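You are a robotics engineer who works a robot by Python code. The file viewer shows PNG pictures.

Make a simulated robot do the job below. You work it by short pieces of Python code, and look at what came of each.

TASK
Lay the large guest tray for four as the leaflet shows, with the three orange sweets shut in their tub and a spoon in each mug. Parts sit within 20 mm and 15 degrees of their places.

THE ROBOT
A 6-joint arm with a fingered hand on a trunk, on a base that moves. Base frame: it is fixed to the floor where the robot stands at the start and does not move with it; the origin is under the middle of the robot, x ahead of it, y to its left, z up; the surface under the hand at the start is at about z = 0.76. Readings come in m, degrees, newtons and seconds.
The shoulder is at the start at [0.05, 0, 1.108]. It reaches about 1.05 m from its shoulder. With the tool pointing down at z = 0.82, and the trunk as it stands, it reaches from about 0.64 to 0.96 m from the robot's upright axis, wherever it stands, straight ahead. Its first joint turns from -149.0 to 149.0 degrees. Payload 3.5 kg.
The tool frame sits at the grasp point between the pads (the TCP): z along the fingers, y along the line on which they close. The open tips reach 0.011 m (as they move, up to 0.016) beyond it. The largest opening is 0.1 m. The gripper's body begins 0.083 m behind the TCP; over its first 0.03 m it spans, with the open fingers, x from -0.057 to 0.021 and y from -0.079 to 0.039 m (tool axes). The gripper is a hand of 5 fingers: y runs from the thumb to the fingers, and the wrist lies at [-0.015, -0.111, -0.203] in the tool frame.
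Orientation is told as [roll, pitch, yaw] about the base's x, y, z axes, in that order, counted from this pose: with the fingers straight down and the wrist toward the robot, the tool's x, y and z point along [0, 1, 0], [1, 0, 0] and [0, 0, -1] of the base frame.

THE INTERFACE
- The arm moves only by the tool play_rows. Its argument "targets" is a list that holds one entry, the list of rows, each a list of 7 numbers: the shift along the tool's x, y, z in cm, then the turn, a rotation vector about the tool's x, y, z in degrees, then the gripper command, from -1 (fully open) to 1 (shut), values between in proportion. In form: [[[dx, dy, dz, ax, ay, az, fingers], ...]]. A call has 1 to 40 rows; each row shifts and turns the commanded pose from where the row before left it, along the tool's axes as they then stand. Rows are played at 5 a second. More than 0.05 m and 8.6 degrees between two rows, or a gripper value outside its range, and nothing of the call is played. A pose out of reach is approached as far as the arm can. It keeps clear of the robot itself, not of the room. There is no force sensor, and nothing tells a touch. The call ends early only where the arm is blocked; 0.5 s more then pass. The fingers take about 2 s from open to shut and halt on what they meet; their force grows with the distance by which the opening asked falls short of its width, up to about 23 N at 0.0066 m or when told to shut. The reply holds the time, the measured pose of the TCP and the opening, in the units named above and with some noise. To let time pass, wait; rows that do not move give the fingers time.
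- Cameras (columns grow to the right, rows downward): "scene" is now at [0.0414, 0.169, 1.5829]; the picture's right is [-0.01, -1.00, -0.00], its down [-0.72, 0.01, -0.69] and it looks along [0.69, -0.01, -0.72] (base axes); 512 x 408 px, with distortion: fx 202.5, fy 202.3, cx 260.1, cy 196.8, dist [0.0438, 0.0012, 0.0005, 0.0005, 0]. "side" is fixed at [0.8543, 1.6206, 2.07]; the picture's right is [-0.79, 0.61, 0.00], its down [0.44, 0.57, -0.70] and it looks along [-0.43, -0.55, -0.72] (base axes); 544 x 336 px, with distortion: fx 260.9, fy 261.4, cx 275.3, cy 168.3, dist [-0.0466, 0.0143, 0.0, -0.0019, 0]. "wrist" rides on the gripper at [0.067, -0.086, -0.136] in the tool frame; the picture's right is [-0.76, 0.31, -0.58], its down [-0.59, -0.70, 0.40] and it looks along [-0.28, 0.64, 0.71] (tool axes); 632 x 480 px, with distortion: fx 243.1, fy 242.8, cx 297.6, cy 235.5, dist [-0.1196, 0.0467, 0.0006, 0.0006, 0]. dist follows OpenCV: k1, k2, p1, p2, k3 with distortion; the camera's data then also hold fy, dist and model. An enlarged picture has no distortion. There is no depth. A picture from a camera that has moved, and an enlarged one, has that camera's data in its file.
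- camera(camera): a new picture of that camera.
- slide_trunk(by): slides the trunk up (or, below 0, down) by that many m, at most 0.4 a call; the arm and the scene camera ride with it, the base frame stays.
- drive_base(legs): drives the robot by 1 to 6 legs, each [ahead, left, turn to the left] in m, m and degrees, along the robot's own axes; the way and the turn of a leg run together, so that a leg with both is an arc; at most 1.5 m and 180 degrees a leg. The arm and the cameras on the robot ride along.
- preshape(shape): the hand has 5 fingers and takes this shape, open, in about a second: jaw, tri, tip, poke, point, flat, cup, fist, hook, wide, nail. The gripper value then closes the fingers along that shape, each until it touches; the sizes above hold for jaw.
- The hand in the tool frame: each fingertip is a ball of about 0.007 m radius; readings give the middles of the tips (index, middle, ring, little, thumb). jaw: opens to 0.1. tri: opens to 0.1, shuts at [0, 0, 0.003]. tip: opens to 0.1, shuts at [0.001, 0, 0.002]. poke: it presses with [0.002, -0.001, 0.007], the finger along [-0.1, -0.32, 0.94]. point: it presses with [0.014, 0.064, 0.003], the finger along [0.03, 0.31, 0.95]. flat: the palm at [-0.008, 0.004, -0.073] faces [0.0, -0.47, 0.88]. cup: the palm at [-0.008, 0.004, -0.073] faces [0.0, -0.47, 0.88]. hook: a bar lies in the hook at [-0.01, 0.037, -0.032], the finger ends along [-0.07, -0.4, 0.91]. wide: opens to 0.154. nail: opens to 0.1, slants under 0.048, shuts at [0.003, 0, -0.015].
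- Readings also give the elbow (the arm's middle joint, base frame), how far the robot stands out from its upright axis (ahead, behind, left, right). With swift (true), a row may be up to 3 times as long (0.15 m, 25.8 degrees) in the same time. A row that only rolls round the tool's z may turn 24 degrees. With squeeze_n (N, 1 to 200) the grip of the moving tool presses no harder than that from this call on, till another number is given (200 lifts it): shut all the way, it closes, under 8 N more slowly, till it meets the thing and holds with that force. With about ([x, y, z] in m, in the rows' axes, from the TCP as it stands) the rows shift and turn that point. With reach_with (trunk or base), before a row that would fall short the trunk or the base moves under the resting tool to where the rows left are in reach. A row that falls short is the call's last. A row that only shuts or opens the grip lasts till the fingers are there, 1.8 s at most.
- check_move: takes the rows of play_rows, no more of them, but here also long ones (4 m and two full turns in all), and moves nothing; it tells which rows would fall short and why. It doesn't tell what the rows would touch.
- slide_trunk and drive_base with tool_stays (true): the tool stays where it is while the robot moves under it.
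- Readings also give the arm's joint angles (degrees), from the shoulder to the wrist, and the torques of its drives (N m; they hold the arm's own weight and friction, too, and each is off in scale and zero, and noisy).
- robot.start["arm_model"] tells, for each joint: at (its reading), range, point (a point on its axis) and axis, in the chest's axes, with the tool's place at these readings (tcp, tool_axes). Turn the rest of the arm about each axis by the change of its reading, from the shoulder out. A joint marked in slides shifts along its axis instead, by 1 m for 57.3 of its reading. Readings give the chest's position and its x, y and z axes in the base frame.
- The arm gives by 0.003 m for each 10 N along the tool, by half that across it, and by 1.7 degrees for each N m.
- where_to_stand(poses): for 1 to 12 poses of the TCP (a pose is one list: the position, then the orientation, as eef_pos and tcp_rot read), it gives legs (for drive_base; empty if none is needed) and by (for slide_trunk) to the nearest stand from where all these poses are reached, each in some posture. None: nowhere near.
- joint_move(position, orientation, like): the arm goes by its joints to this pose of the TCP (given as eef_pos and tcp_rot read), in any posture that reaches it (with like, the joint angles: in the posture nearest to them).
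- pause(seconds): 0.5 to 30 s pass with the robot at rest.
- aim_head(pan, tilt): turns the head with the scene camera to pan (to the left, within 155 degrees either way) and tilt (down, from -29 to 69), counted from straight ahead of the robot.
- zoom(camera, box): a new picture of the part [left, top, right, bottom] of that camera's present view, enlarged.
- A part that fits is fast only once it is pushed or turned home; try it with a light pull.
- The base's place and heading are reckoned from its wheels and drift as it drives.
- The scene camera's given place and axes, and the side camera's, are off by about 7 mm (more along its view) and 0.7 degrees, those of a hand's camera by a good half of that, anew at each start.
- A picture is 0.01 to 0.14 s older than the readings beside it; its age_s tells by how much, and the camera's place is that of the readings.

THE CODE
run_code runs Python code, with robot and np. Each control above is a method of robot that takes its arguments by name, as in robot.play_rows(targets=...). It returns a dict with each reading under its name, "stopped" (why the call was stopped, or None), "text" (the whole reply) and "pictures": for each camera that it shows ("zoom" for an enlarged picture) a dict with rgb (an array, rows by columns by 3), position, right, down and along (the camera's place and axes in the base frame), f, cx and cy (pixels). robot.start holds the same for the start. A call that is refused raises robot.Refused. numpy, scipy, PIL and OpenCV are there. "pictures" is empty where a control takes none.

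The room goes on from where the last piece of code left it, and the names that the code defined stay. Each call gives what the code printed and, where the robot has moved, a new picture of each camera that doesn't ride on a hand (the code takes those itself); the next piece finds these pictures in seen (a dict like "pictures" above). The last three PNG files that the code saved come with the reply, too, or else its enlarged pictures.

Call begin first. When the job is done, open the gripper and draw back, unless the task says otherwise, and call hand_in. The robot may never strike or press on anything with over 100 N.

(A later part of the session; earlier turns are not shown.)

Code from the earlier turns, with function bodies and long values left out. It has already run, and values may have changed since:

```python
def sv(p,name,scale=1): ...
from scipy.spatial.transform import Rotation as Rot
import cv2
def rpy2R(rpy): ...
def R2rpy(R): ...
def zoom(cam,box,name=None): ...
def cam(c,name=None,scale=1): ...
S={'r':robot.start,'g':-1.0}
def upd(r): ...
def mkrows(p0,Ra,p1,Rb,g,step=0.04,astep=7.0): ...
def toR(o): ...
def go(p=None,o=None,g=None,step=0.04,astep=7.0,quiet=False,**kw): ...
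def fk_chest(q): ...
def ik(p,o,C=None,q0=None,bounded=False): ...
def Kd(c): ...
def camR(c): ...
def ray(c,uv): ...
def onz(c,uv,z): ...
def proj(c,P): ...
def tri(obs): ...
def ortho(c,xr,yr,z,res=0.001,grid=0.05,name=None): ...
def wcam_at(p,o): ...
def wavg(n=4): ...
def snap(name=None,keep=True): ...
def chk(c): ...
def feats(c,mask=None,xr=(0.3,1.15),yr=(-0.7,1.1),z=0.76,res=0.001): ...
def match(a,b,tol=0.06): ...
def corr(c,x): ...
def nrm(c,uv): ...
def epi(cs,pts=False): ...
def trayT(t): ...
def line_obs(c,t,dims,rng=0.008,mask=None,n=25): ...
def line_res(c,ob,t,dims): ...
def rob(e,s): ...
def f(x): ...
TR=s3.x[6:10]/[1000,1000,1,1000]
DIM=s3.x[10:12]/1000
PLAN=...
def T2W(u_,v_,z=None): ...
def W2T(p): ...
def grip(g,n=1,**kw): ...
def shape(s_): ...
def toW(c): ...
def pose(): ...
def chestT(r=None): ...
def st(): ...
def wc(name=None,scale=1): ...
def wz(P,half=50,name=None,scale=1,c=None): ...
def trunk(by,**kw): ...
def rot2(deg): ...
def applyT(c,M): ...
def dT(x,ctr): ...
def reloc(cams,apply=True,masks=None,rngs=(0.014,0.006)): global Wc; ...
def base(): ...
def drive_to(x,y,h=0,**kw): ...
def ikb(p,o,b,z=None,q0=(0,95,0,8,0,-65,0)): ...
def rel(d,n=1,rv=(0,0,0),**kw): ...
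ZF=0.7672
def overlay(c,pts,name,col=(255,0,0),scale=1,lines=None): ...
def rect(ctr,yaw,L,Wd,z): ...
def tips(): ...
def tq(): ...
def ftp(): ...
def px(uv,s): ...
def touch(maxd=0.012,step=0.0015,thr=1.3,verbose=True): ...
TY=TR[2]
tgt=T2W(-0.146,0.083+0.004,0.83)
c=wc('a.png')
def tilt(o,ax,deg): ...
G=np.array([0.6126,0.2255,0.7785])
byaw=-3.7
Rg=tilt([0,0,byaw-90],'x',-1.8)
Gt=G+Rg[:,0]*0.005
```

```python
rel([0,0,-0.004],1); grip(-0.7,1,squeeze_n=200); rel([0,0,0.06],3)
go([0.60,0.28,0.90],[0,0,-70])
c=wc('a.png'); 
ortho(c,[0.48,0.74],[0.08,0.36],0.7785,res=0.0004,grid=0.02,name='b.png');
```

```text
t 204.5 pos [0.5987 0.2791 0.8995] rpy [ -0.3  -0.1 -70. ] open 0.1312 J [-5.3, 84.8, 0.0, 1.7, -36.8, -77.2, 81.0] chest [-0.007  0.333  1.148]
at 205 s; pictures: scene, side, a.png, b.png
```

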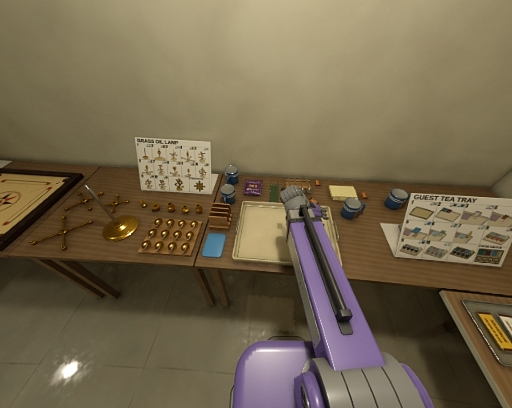

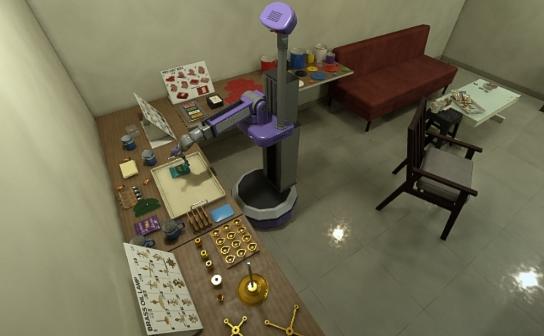

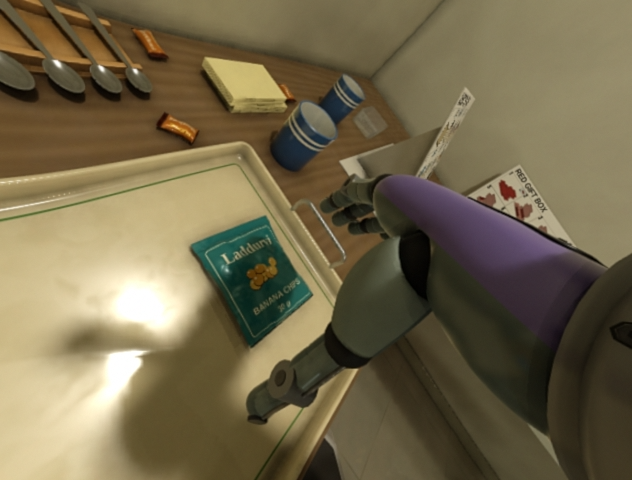

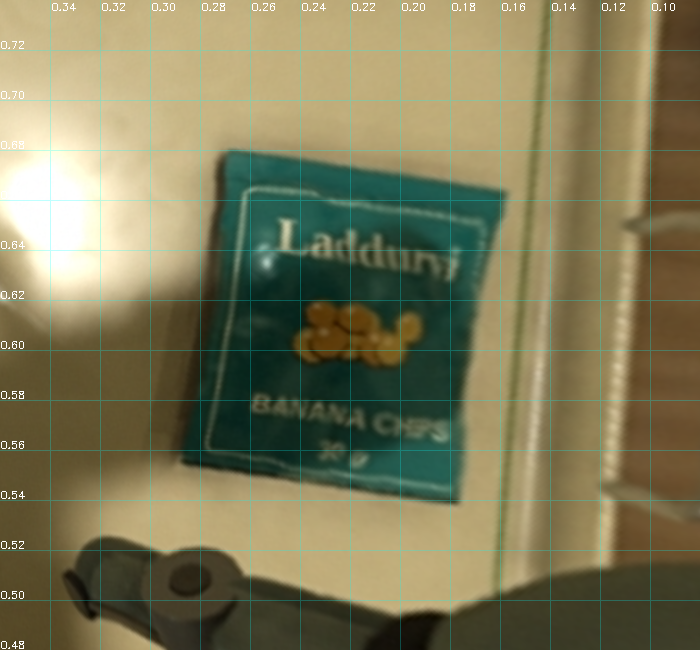

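```python
G=np.array([0.609,0.223,0.7785]); byaw=-8.5
Rg=tilt([0,0,byaw-90],'y',-16); Gt=G+rpy2R([0,0,byaw-90])[:,0]*0.002
print(ik(np.array([Gt[0],Gt[1],0.775]),Rg))
grip(-0.6)
go([Gt[0],Gt[1],0.84],Rg); go([Gt[0],Gt[1],0.79],Rg,step=0.02); tq()
go([Gt[0],Gt[1],0.773],Rg,step=0.008); tq(); print(tips()[:,2])
grip(1,1,squeeze_n=6); ftp(); tq()
grip(1,6); ftp(); tq(); print(tips()[:,2])
wc('a.png',1.5)
rel([0,0,0.008],2); ftp(); tq()
for i in range(4):
    upd(robot.pause(seconds=3)); ftp()
wc('b.png',1.5);
```

```text
(array([  0.4,  74.5,   0. ,   9.7, -34.5, -94.9,  95.9]), np.True_)
t 207.1 pos [0.6119 0.2228 0.8396] rpy [-16.2   0.1 -98.4] open 0.1231 J [0.5, 80.1, 0.0, 9.0, -34.9, -99.6, 92.5] chest [-0.007  0.332  1.148]
t 208.4 pos [0.6112 0.2202 0.7893] rpy [-16.2   0.  -98.2] open 0.1231 J [0.5, 75.7, 0.0, 9.5, -34.7, -95.8, 95.0] chest [-0.007  0.332  1.148]
tq [-0.07, 12.85, 0.52, -8.73, -0.79, -0.52, -0.06]
t 209.3 pos [0.6102 0.2249 0.7726] rpy [-15.7   0.  -98.8] open 0.1231 J [0.3, 74.3, 0.0, 9.7, -34.4, -94.7, 96.6] chest [-0.007  0.332  1.148]
tq [-0.11, 12.24, 0.24, -9.67, -0.82, -0.44, -0.03]
[0.7774 0.7782 0.7864 0.8121 0.7756]
open 0.1114 [[5, 61, -3], [-11, 60, 2], [-27, 58, 0], [-44, 53, -20], [0, -64, -1]]
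tq [0.39, 11.53, 0.13, -8.84, -0.75, -0.46, -0.11]
open 0.1089 [[6, 62, -2], [-11, 60, 2], [-27, 60, -1], [-44, 53, -20], [0, -64, 0]]
tq [0.35, 11.38, 0.22, -8.88, -0.67, -0.43, -0.14]
[0.7744 0.7749 0.7822 0.805  0.7731]
open 0.1088 [[6, 62, -2], [-11, 60, 2], [-27, 60, -1], [-44, 53, -20], [0, -64, 0]]
tq [-0.13, 12.84, 0.25, -9.04, -0.82, -0.6, -0.06]
open 0.1088 [[6, 60, -2], [-11, 60, 2], [-27, 58, 0], [-44, 53, -20], [0, -64, 0]]
open 0.1075 [[6, 60, -2], [-12, 60, 4], [-26, 57, 0], [-44, 53, -20], [0, -64, 0]]
open 0.1075 [[6, 60, -2], [-12, 60, 4], [-26, 57, 0], [-44, 53, -20], [0, -64, 0]]
open 0.1075 [[6, 60, -2], [-12, 60, 4], [-26, 57, 0], [-44, 53, -20], [0, -64, 0]]
at 225 s; pictures: scene, side, a.png, b.png
```

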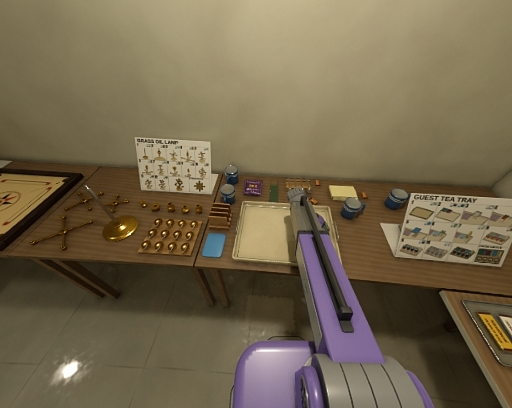

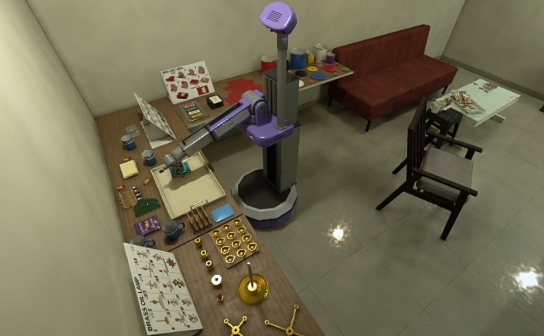

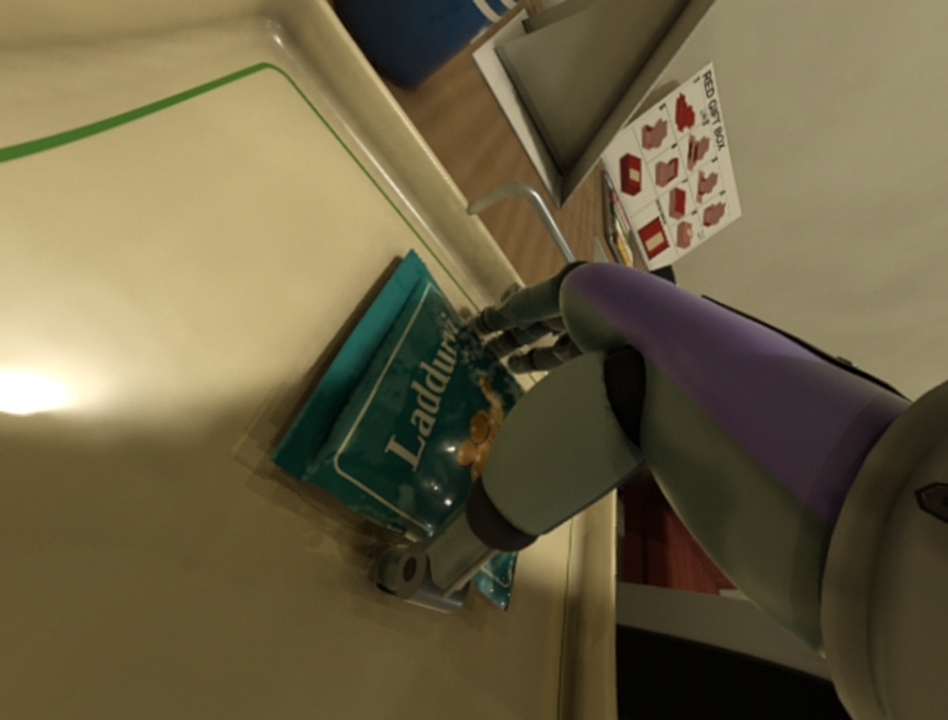

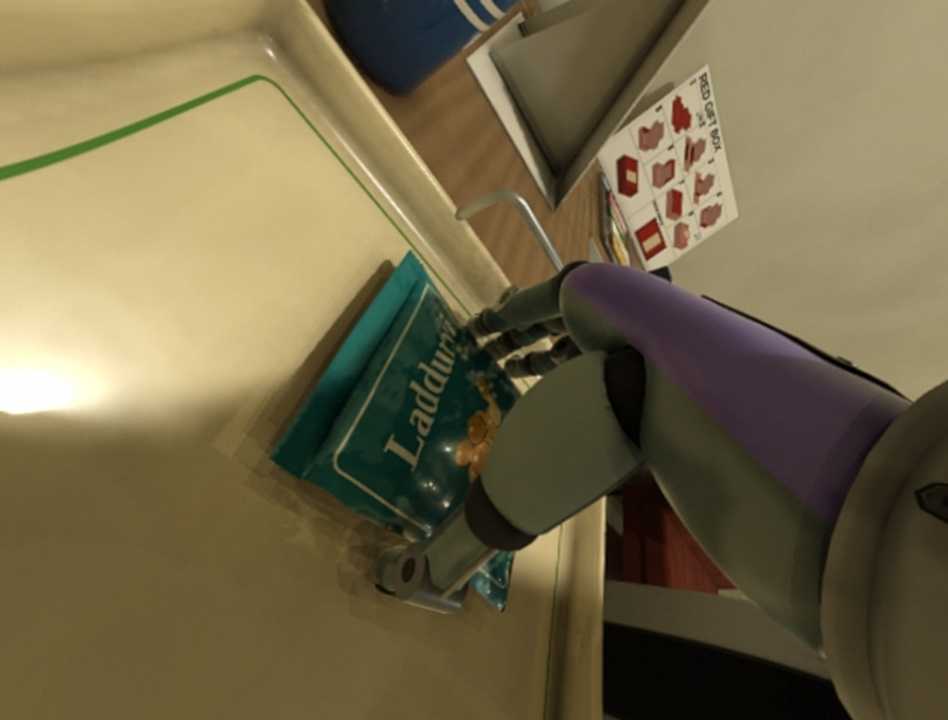

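```python
Rp=tilt([0,0,TY-90],'y',-16); tgt=T2W(-0.146,0.085,0.783); print(ik(tgt,Rp))
q,ok=ik(tgt,Rp)
if ok:
    go(tgt,Rp,step=0.015); ftp()
c=wc(); overlay(c,[],'a.png',scale=1.5,lines=[rect(T2W(*PLAN['green']),TY,.127,.113,0.787)]); print([W2T(t).round(3) for t in tips()])
```

```text
(array([ -20.8,   78. ,    0. ,   17.9,  -27.8, -106.7,  109. ]), np.True_)
t 229.2 pos [0.7175 0.4998 0.7813] rpy [-16.1   0.  -94.9] open 0.1104 J [-20.8, 77.9, 0.0, 17.9, -27.8, -106.6, 108.9] chest [-0.008  0.334  1.149]
open 0.1104 [[6, 61, -3], [-12, 60, 2], [-26, 57, 0], [-44, 53, -20], [0, -64, -2]]
[array([-0.087,  0.092,  0.016]), array([-0.087,  0.073,  0.016]), array([-0.09 ,  0.06 ,  0.022]), array([-0.094,  0.049,  0.046]), array([-0.211,  0.086,  0.016])]
at 229 s; pictures: scene, side, a.png
```

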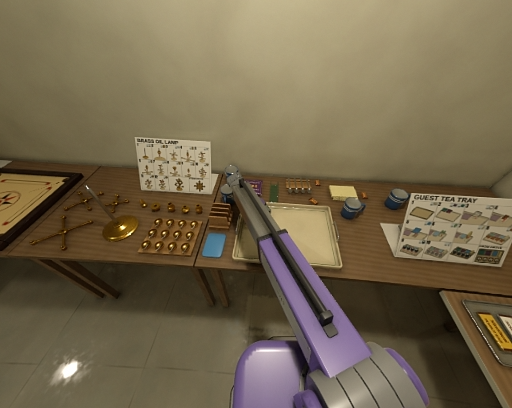

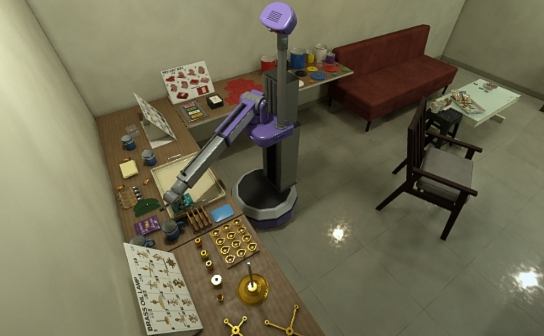

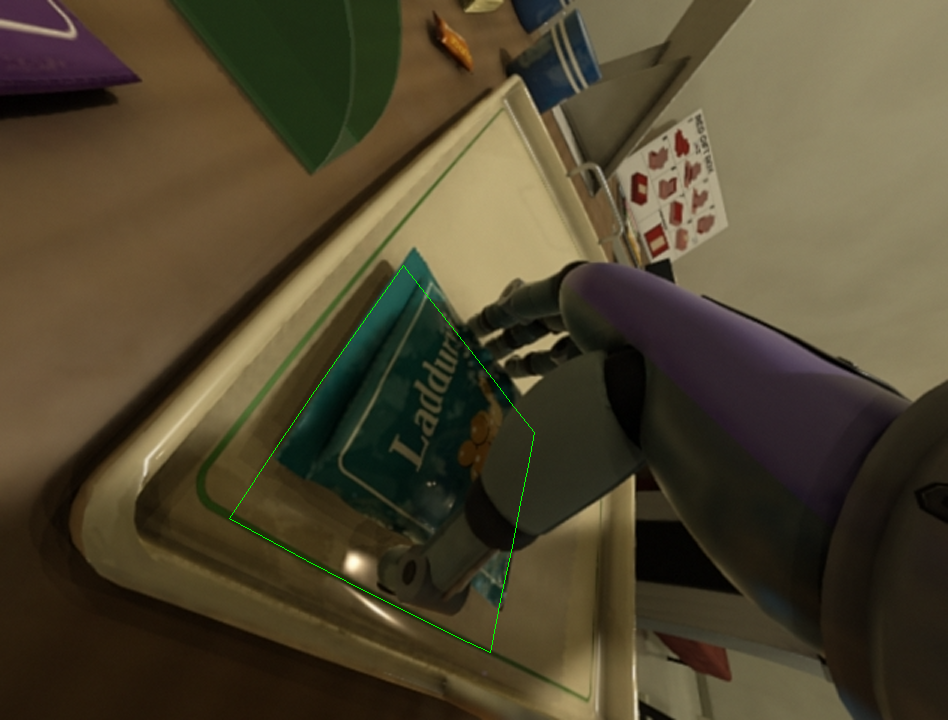

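```python
go(T2W(-0.148,0.085,0.7745),Rp,step=0.005); tq()
grip(-0.52,2); ftp(); rel([0,0,0.02],3); rel([0,0,0.07],3)
go(T2W(-0.09,0.083,0.88),[0,0,TY],astep=8)
shape('tip'); grip(0,1,squeeze_n=200)
c=wc('a.png'); reloc([c],apply=False)
def orthoT(c,ur,vr,z,res=0.0005,name=None,plan=True,grid=0.02):
    us=np.arange(ur[0],ur[1],res); vs=np.arange(vr[1],vr[0],-res); U,V=np.meshgrid(us,vs); o,u,v=trayT(TR)
    P=o+U.reshape(-1,1)*u+V.reshape(-1,1)*v; P[:,2]=z
    uv=np.nan_to_num(proj(c,P).reshape(*U.shape,2),nan=-1).astype(np.float32)
    im=cv2.remap(np.ascontiguousarray(c['rgb']),uv[...,0],uv[...,1],cv2.INTER_CUBIC)
    im=np.clip(im*1.25,0,255).astype(np.uint8)
    f=lambda a,b:(int(round((a-ur[0])/res)),int(round((vr[1]-b)/res)))
    if grid:
        ov=im.copy(); A_=np.arange(np.ceil(ur[0]/grid)*grid,ur[1],grid); B_=np.arange(np.ceil(vr[0]/grid)*grid,vr[1],grid)
        for a in A_: cv2.line(ov,f(a,vr[0]),f(a,vr[1]),(0,255,255),1)
        for b in B_: cv2.line(ov,f(ur[0],b),f(ur[1],b),(0,255,255),1)
        im=cv2.addWeighted(im,0.8,ov,0.2,0)
        for a in A_: cv2.putText(im,'%d'%round(a*1000),(f(a,0)[0]+1,10),0,0.33,(255,255,255),1)
        for b in B_: cv2.putText(im,'%d'%round(b*1000),(0,f(0,b)[1]-2),0,0.33,(255,255,255),1)
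    if plan:
        for k,(a,b) in PLAN.items():
            w_,l_=SIZE[k]; cv2.rectangle(im,f(a-w_/2,b+l_/2),f(a+w_/2,b-l_/2),(255,0,0),1)
    if name: sv(im,name)
    return im
SIZE=dict(green=(.113,.127),purple=(.113,.127),tub=(.091,.125),holder=(.046,.149),c1=(.09,.09),c2=(.09,.09),c3=(.09,.09),c4=(.09,.09))
orthoT(c,[-0.26,0.0],[-0.02,0.19],0.7785,0.0004,'b.png');
```

```text
t 230.1 pos [0.7175 0.5005 0.7752] rpy [-15.8   0.  -94.7] open 0.1104 J [-20.9, 77.5, 0.0, 18.0, -27.8, -106.1, 109.2] chest [-0.008  0.334  1.149]
tq [0.35, 15.13, 0.27, -7.94, -0.67, -0.56, -0.04]
open 0.1173 [[7, 64, -5], [-11, 65, -2], [-28, 65, -4], [-42, 60, -25], [0, -66, -1]]
t 236.4 pos [0.7103 0.4418 0.8809] rpy [-0.1  0.  -5.2] open 0.116 J [-10.8, 83.6, 0.0, 5.1, -12.7, -48.4, 21.3] chest [-0.008  0.333  1.149]
reloc [0.31 0.55 0.05] inliers R,L,back,front [3, 21, 12, 0] of 36 med 0.07
at 239 s; pictures: scene, side, a.png, b.png
```

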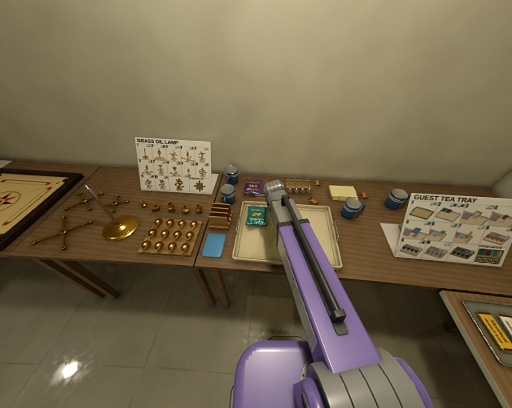

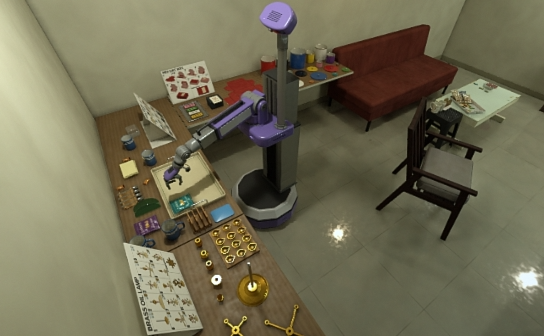

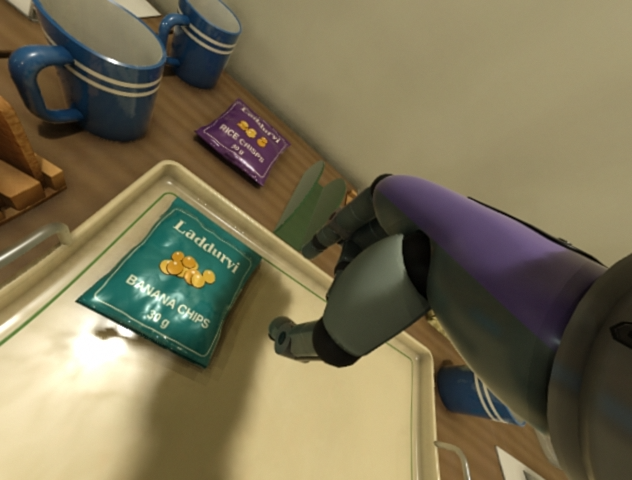

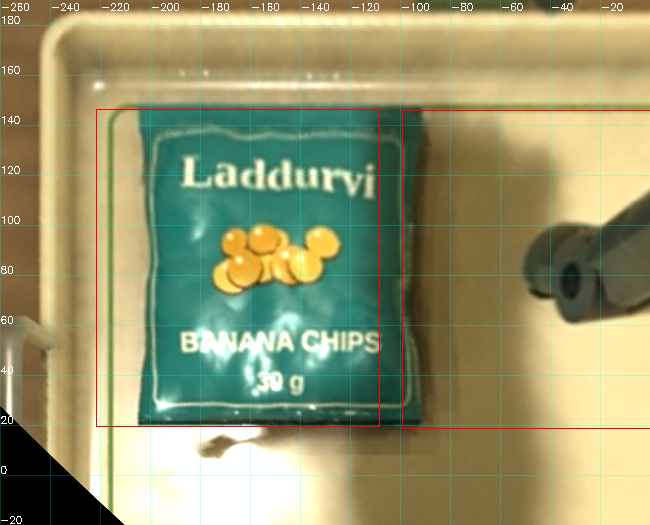

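```python
go(T2W(-0.070,0.084,0.81),[0,0,TY]); go(T2W(-0.070,0.084,0.780),[0,0,TY],step=0.01)
go(T2W(-0.103,0.084,0.780),[0,0,TY],step=0.005); tq()
go(T2W(-0.09,0.084,0.79),[0,0,TY],step=0.01); go(T2W(-0.09,0.083,0.90),[0,0,TY])
c=wc('a.png'); orthoT(c,[-0.26,0.0],[-0.02,0.19],0.7785,0.0004,'b.png');
```

```text
t 240.0 pos [0.7095 0.4215 0.8093] rpy [-0.1  0.1 -4.8] open 0.0502 J [-8.7, 76.4, 0.0, 5.5, -12.2, -40.8, 20.0] chest [-0.008  0.333  1.149]
t 240.9 pos [0.7078 0.4241 0.7811] rpy [-0.1  0.1 -4.8] open 0.0502 J [-8.9, 73.8, 0.0, 6.0, -13.2, -38.4, 21.3] chest [-0.008  0.333  1.149]
t 242.6 pos [0.7148 0.4564 0.7796] rpy [ 0.2  0.2 -5.2] open 0.0499 J [-12.0, 74.0, 0.0, 6.6, -15.8, -39.4, 26.3] chest [-0.008  0.333  1.149]
tq [0.22, 12.27, 0.24, -10.22, -0.2, 1.02, -0.04]
t 243.5 pos [0.7122 0.4435 0.7897] rpy [ 0.2 -0.2 -5.2] open 0.0499 J [-10.7, 74.6, 0.0, 6.1, -14.9, -39.2, 24.5] chest [-0.008  0.333  1.149]
t 244.5 pos [0.7092 0.4433 0.8996] rpy [ 0.2 -0.2 -4.8] open 0.0499 J [-10.7, 85.4, 0.0, 4.8, -11.9, -49.7, 20.2] chest [-0.008  0.333  1.149]
at 245 s; pictures: scene, side, a.png, b.png
```

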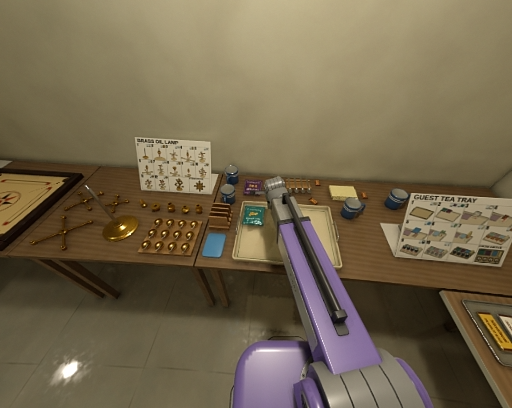

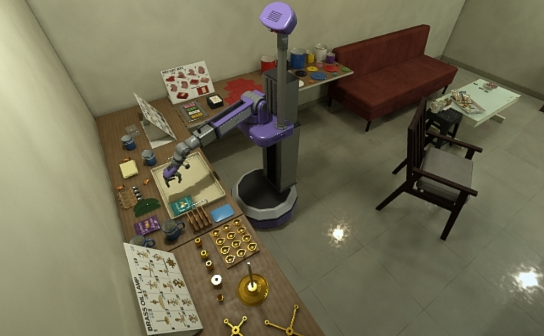

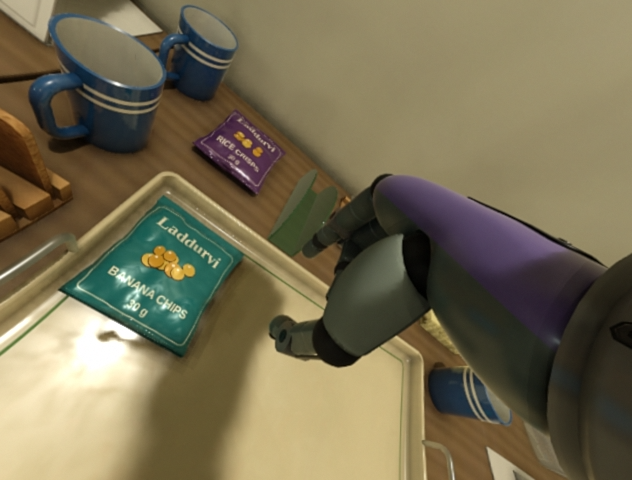

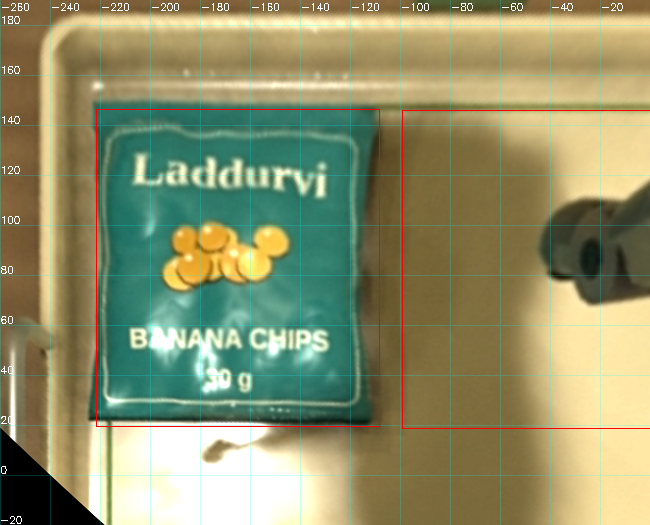

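```python
go([0.68,0.38,1.0],[0,10,0]); shape('jaw')
drive_to(0.10,0.33); c=wc(); reloc([c]); st()
go([0.86,0.42,0.96],[0,10,10]); P1=wc('a.png'); reloc([P1],apply=False)
go([0.90,0.45,0.95],[0,0,70]); P2=wc('b.png'); reloc([P2],apply=False)
sv(np.hstack([ortho(cc,[0.78,1.10],[0.36,0.74],0.7715,res=0.0006,grid=0.02) for cc in (P1,P2)]),'c.png')
```

```text
t 245.9 pos [0.6799 0.3792 1.0019] rpy [-0.2 10.1  0.2] open 0.0499 J [-3.4, 97.3, 0.0, 5.2, -1.6, -70.5, 3.2] chest [-0.008  0.333  1.149]
base [0.096 0.338] [0.0952, 0.3411, -0.3]
reloc [-0.97  0.59  0.07] inliers R,L,back,front [13, 0, 11, 0] of 24 med 0.04
t 248.3 pos [0.7889 0.3844 1.0012] rpy [-0.3 10.2  0.2] open 0.0993 J [-3.4, 97.3, 0.0, 5.2, -1.7, -70.5, 3.2] chest [0.101 0.338 1.148]
t 249.3 pos [0.8596 0.4196 0.9609] rpy [ 0.2 10.2 10.4] open 0.0993 J [-5.0, 92.9, 0.0, 9.4, 2.9, -66.2, -5.9] chest [0.101 0.338 1.148]
reloc [-0.97 -2.51 -0.04] inliers R,L,back,front [0, 0, 22, 0] of 22 med 0.02
t 251.5 pos [0.9018 0.4496 0.9488] rpy [-0.4 -0.1 69.8] open 0.0993 J [-0.4, 90.4, 0.0, 14.0, 35.2, -77.7, -73.5] chest [0.101 0.338 1.148]
reloc [-0.14 -1.58 -0.09] inliers R,L,back,front [0, 0, 12, 0] of 12 med 0.04
at 251 s; pictures: scene, side, a.png, b.png, c.png
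```

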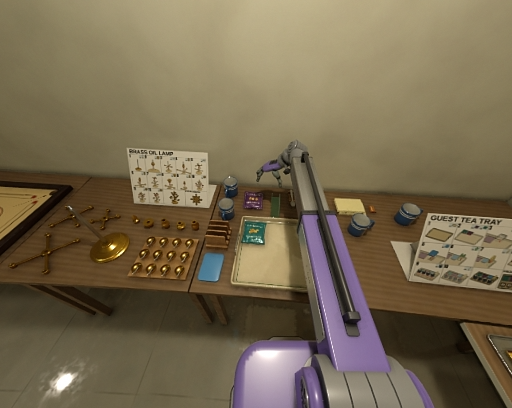

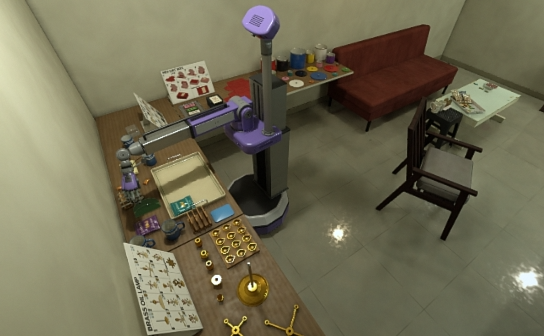

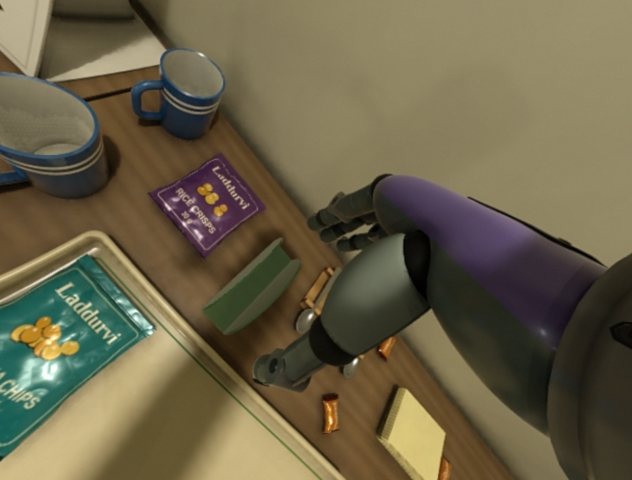

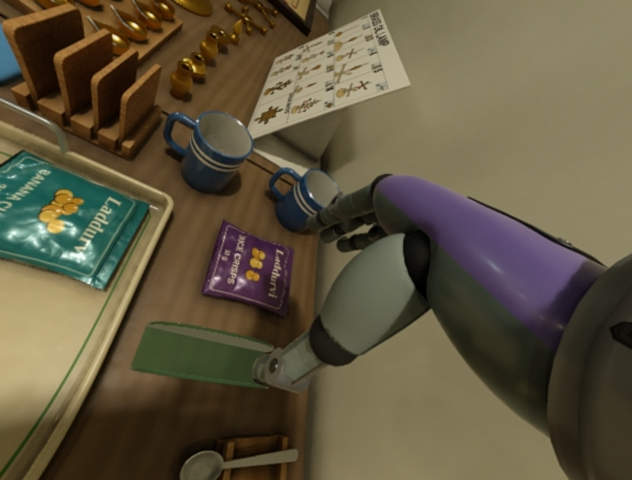

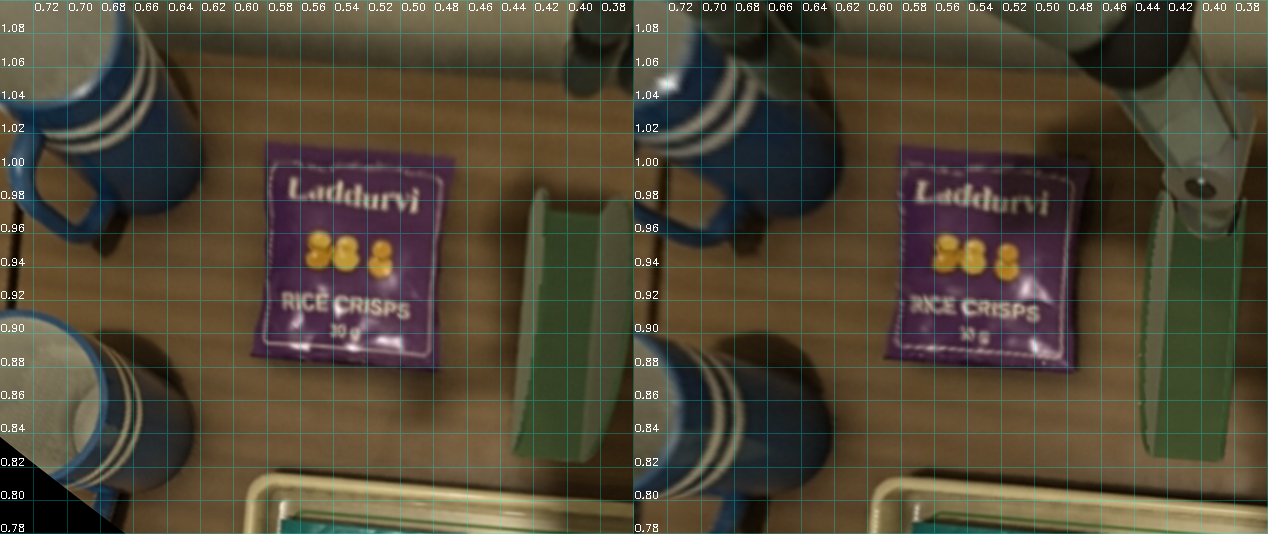

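```python
G=np.array([0.9453,0.5284,0.7715]); byaw=-4.2
Rg=tilt([0,0,byaw+90],'y',-16); Gt=G+rpy2R([0,0,byaw+90])[:,0]*0.002
for z_ in (0.766,0.86): print(ik(np.array([Gt[0],Gt[1],z_]),Rg))
print(ik(T2W(-0.025,0.083,0.775),Rg),ik(T2W(-0.025,0.083,0.83),Rg))
shape('wide'); grip(-0.6)
go([Gt[0],Gt[1],0.86],Rg); go([Gt[0],Gt[1],0.81],Rg,step=0.02); tq()
c=wc(); overlay(c,[G],'a.png',scale=1.5,lines=[rect(G,byaw,0.127,0.113,0.7715)]); print(tips())
zoom('side',[110,150,210,250],'b.png');
```

```text
(array([  -6.5,   76.3,    0. ,   16.6,   39.6,  -60. , -100.2]), np.True_)
(array([ -6.5,  83.2,   0. ,  15.6,  37.3, -65.4, -95.4]), np.True_)
(array([   7.5,   71.1,    0. ,    3.3,   42.7,  -65. , -115.4]), np.True_) (array([   7.5,   76.9,    0. ,    2.5,   41.1,  -69.3, -111.3]), np.True_)
t 255.2 pos [0.9418 0.5298 0.8615] rpy [-16.    0.1  85.9] open 0.1223 J [-6.7, 83.3, 0.0, 15.6, 37.2, -65.5, -95.2] chest [0.101 0.338 1.148]
t 256.3 pos [0.9427 0.528  0.81  ] rpy [-16.    0.   85.9] open 0.1223 J [-6.5, 79.5, 0.0, 16.1, 38.4, -62.5, -97.9] chest [0.101 0.338 1.148]
tq [0.49, 15.83, 0.27, -5.97, 0.87, 0.28, -0.04]
[[0.9407 0.5949 0.8143]
 [0.9567 0.5962 0.816 ]
 [0.9723 0.5952 0.8239]
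 [0.9808 0.5896 0.8503]
 [0.9369 0.4587 0.8131]]
at 256 s; pictures: scene, side, a.png, b.png
```

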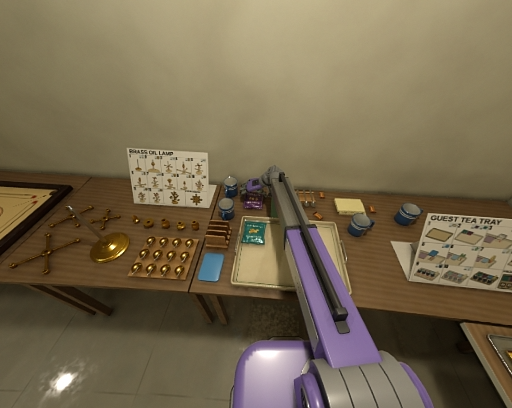

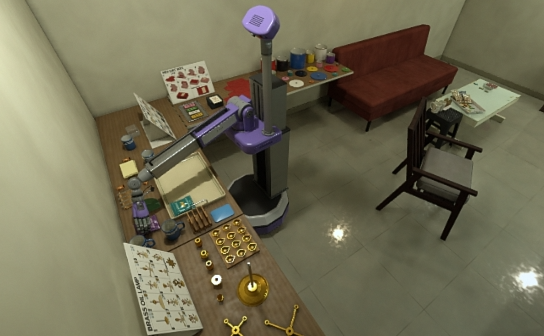

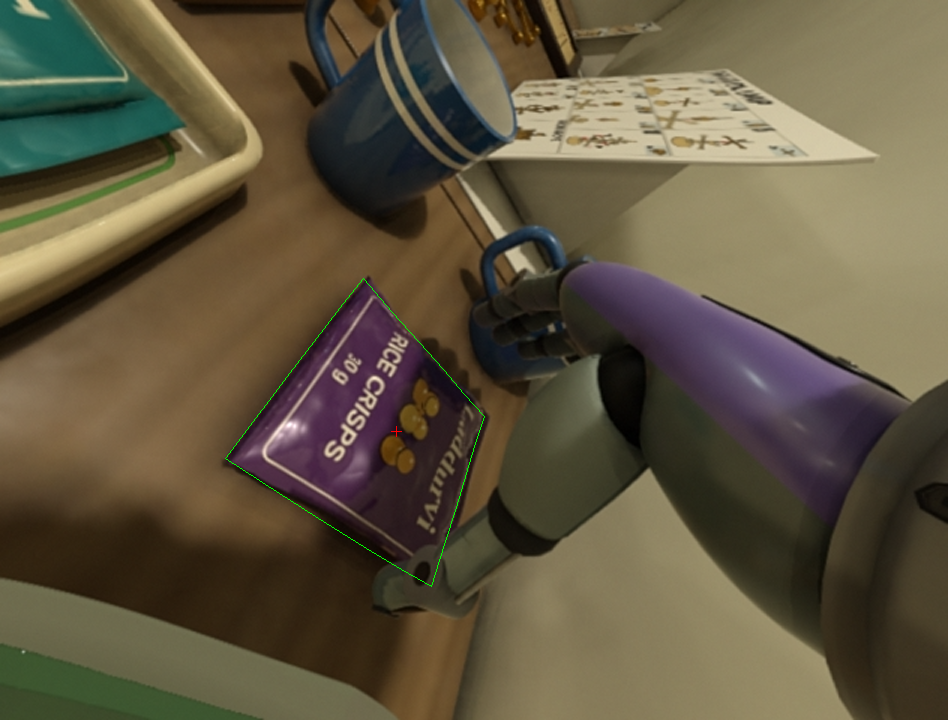

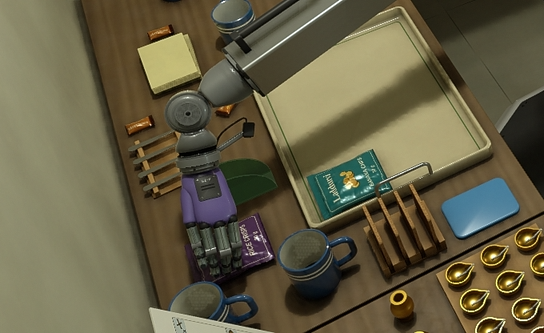

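```python
go([Gt[0],Gt[1],0.78],Rg,step=0.01); tq()
go([Gt[0],Gt[1],0.7658],Rg,step=0.007); tq(); print(tips()[:,2])
grip(1,1,squeeze_n=6); ftp(); tq()
grip(1,6); ftp(); tq(); print(tips()[:,2])
wc('a.png',1.5)
rel([0,0,0.008],2); ftp(); tq()
for i in range(3):
    upd(robot.pause(seconds=3)); ftp()
wc('b.png',1.5);
```

```text
t 257.6 pos [0.9444 0.5296 0.7779] rpy [-16.    0.1  85.9] open 0.1223 J [-6.5, 77.3, 0.0, 16.5, 39.2, -60.7, -99.5] chest [0.101 0.338 1.148]
tq [-0.32, 15.68, 0.05, -7.8, 0.89, 0.33, 0.0]
t 259.1 pos [0.9441 0.5276 0.7678] rpy [-16.   -0.3  86. ] open 0.1223 J [-6.3, 76.3, 0.0, 16.6, 40.0, -60.2, -100.4] chest [0.101 0.338 1.148]
tq [0.33, 15.61, 0.49, -9.04, 0.94, 0.25, 0.0]
[0.7725 0.7742 0.782  0.8085 0.7705]
open 0.1096 [[5, 60, -2], [-11, 58, 3], [-27, 57, 0], [-44, 52, -20], [0, -67, 0]]
tq [-0.13, 15.19, 0.29, -8.25, 0.78, 0.16, -0.06]
open 0.1084 [[5, 60, -2], [-11, 58, 3], [-27, 57, 0], [-42, 52, -19], [0, -66, -1]]
tq [0.74, 14.8, 0.29, -8.24, 0.83, 0.4, -0.17]
[0.769  0.7689 0.7765 0.7987 0.769 ]
open 0.1082 [[5, 60, -2], [-11, 56, 2], [-27, 57, 0], [-42, 52, -19], [0, -66, -1]]
tq [0.33, 15.52, 0.24, -7.6, 0.94, 0.25, -0.01]
open 0.1081 [[6, 59, -2], [-11, 57, 4], [-27, 56, 0], [-42, 52, -19], [0, -66, -1]]
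open 0.1081 [[6, 59, -2], [-11, 57, 4], [-27, 56, 0], [-42, 52, -19], [0, -66, -1]]
open 0.1081 [[6, 59, -2], [-11, 57, 4], [-27, 56, 0], [-42, 52, -19], [0, -66, -1]]
at 272 s; pictures: scene, side, a.png, b.png
```

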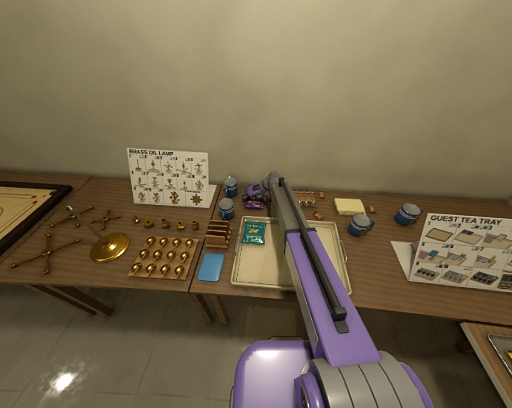

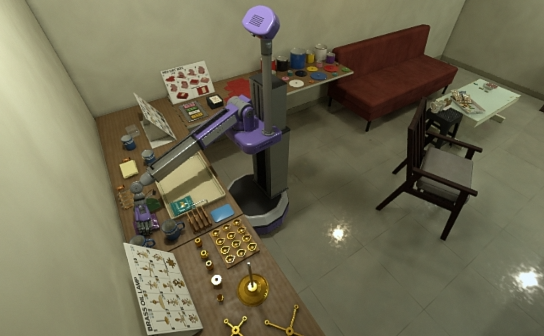

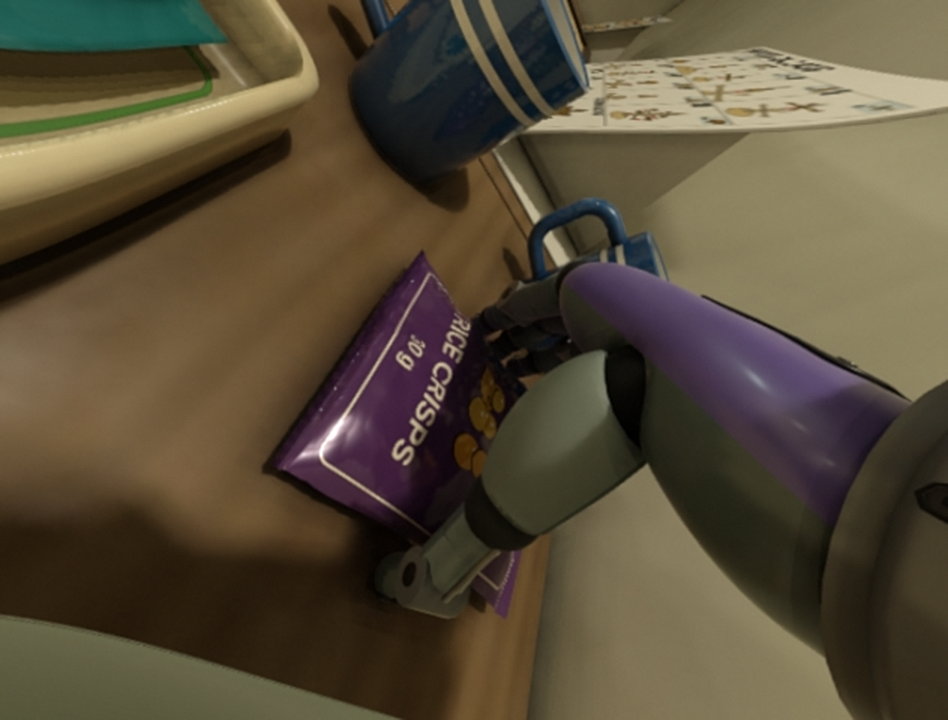

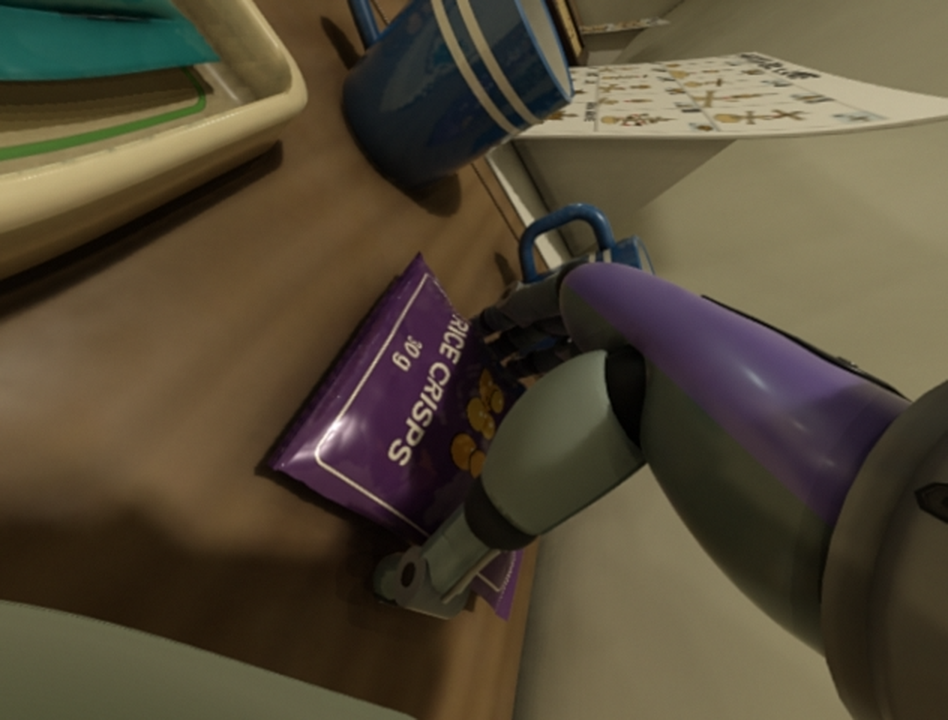

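```python
go([Gt[0],0.534,0.82],Rg,step=0.012); ftp()
go([0.725,0.538,0.82],Rg,step=0.02); ftp()
Rp=tilt([0,0,TY+90],'y',-16)
if S['r']['opening']>0.104:
    go(T2W(-0.021,0.081,0.815),Rp,step=0.02); ftp()
    go(T2W(-0.021,0.081,0.785),Rp,step=0.01); tq()
c=wc(); overlay(c,[],'a.png',scale=1.5,lines=[rect(T2W(*PLAN['purple']),TY,.127,.113,0.789)]); print([W2T(t).round(3) for t in tips()]); reloc([c],apply=False)
```

```text
t 272.8 pos [0.9431 0.5337 0.8216] rpy [-15.8   0.   85.5] open 0.1094 J [-7.0, 80.4, 0.0, 16.0, 37.9, -62.9, -96.5] chest [0.101 0.338 1.148]
open 0.1094 [[6, 59, -2], [-10, 57, 2], [-27, 57, -1], [-42, 52, -19], [0, -66, -2]]
t 276.2 pos [0.7265 0.5377 0.8203] rpy [-16.    0.   86.1] open 0.1082 J [-10.1, 76.4, 0.0, 4.1, 38.9, -58.0, -97.2] chest [0.1   0.337 1.149]
open 0.1082 [[6, 58, -4], [-10, 57, 2], [-28, 55, 0], [-42, 52, -19], [1, -65, -1]]
t 278.4 pos [0.7017 0.3762 0.8137] rpy [-16.3  -0.3  85.1] open 0.1092 J [7.8, 74.9, 0.0, 2.4, 42.0, -67.5, -112.6] chest [0.1   0.336 1.149]
open 0.1092 [[6, 58, -4], [-10, 57, 2], [-27, 57, 0], [-42, 52, -19], [0, -66, -1]]
t 279.7 pos [0.7031 0.3737 0.7843] rpy [-16.1   0.3  85.1] open 0.1072 J [7.7, 72.1, 0.0, 3.0, 42.1, -65.2, -114.4] chest [0.1   0.336 1.149]
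tq [-0.17, 10.63, 0.4, -10.94, 0.97, 0.19, -0.03]
[array([-0.081,  0.074,  0.017]), array([-0.078,  0.093,  0.016]), array([-0.077,  0.107,  0.025]), array([-0.072,  0.117,  0.047]), array([0.045, 0.081, 0.018])]
reloc [-0.55 -1.65 -0.03] inliers R,L,back,front [0, 1, 5, 0] of 6 med 0.02
at 280 s; pictures: scene, side, a.png
```

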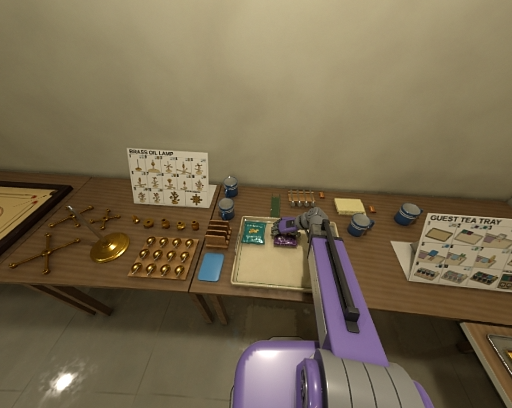

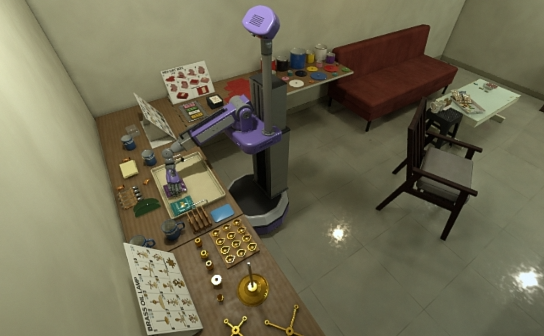

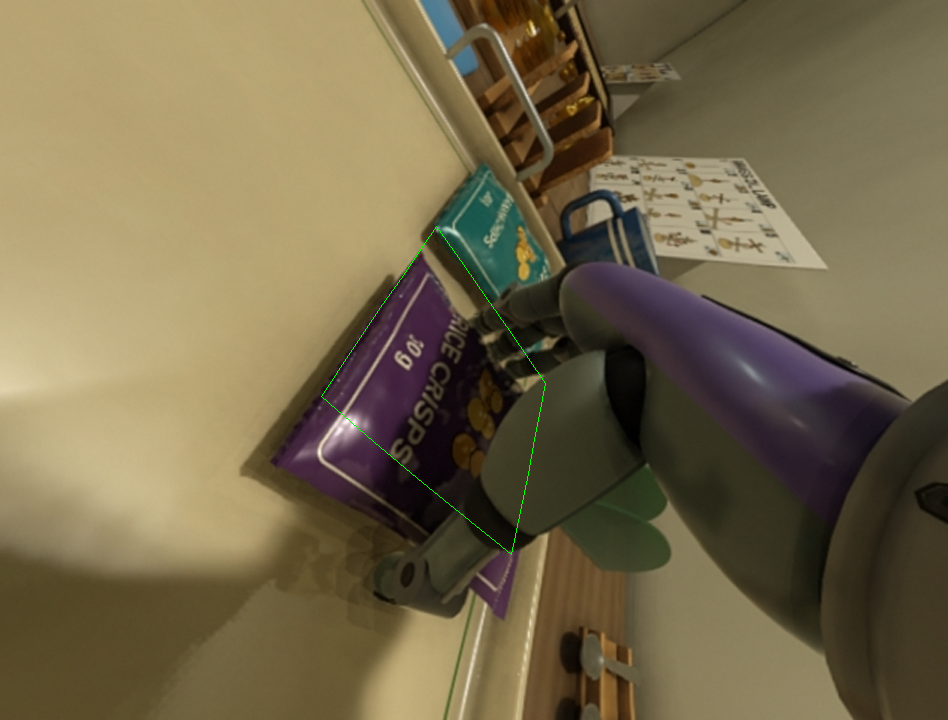

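```python
go(T2W(-0.031,0.081,0.7752),Rp,step=0.005); tq()
grip(-0.52,2); ftp(); rel([0,0,0.02],3); rel([0,0,0.08],3)
go(T2W(0.05,0.10,0.89),[0,0,40],astep=8)
print(ik(T2W(0.02,0.083,0.78),[0,0,TY]),ik(T2W(0.05,0.083,0.9),[0,0,TY]))
shape('tip'); grip(0,1,squeeze_n=200)
c=wc('a.png'); reloc([c],apply=False)
orthoT(c,[-0.24,0.1],[-0.02,0.19],0.7785,0.0004,'b.png');
```

```text
t 280.5 pos [0.7026 0.3837 0.7757] rpy [-15.5   0.   84.7] open 0.1072 J [6.6, 71.1, 0.0, 3.1, 42.5, -64.0, -113.6] chest [0.1   0.336 1.149]
tq [-0.11, 11.03, 0.73, -11.14, 0.99, 0.16, -0.09]
open 0.1175 [[7, 64, -5], [-11, 65, -1], [-27, 66, -5], [-45, 61, -26], [1, -68, -3]]
t 285.7 pos [0.7172 0.3014 0.8896] rpy [ 0.1 -0.5 40. ] open 0.1166 J [13.5, 83.6, 0.0, 1.6, 33.1, -63.6, -63.2] chest [0.1   0.337 1.148]
(array([  1.1,  69.4,   0. ,  -0.6,  -4.2, -32.5,   6.5]), False) (array([  5. ,  84.1,   0. ,  -2.2,   0.2, -47.1,  -0.2]), False)
reloc [-0.53  0.72  0.06] inliers R,L,back,front [3, 13, 9, 0] of 25 med 0.16
at 289 s; pictures: scene, side, a.png, b.png
```

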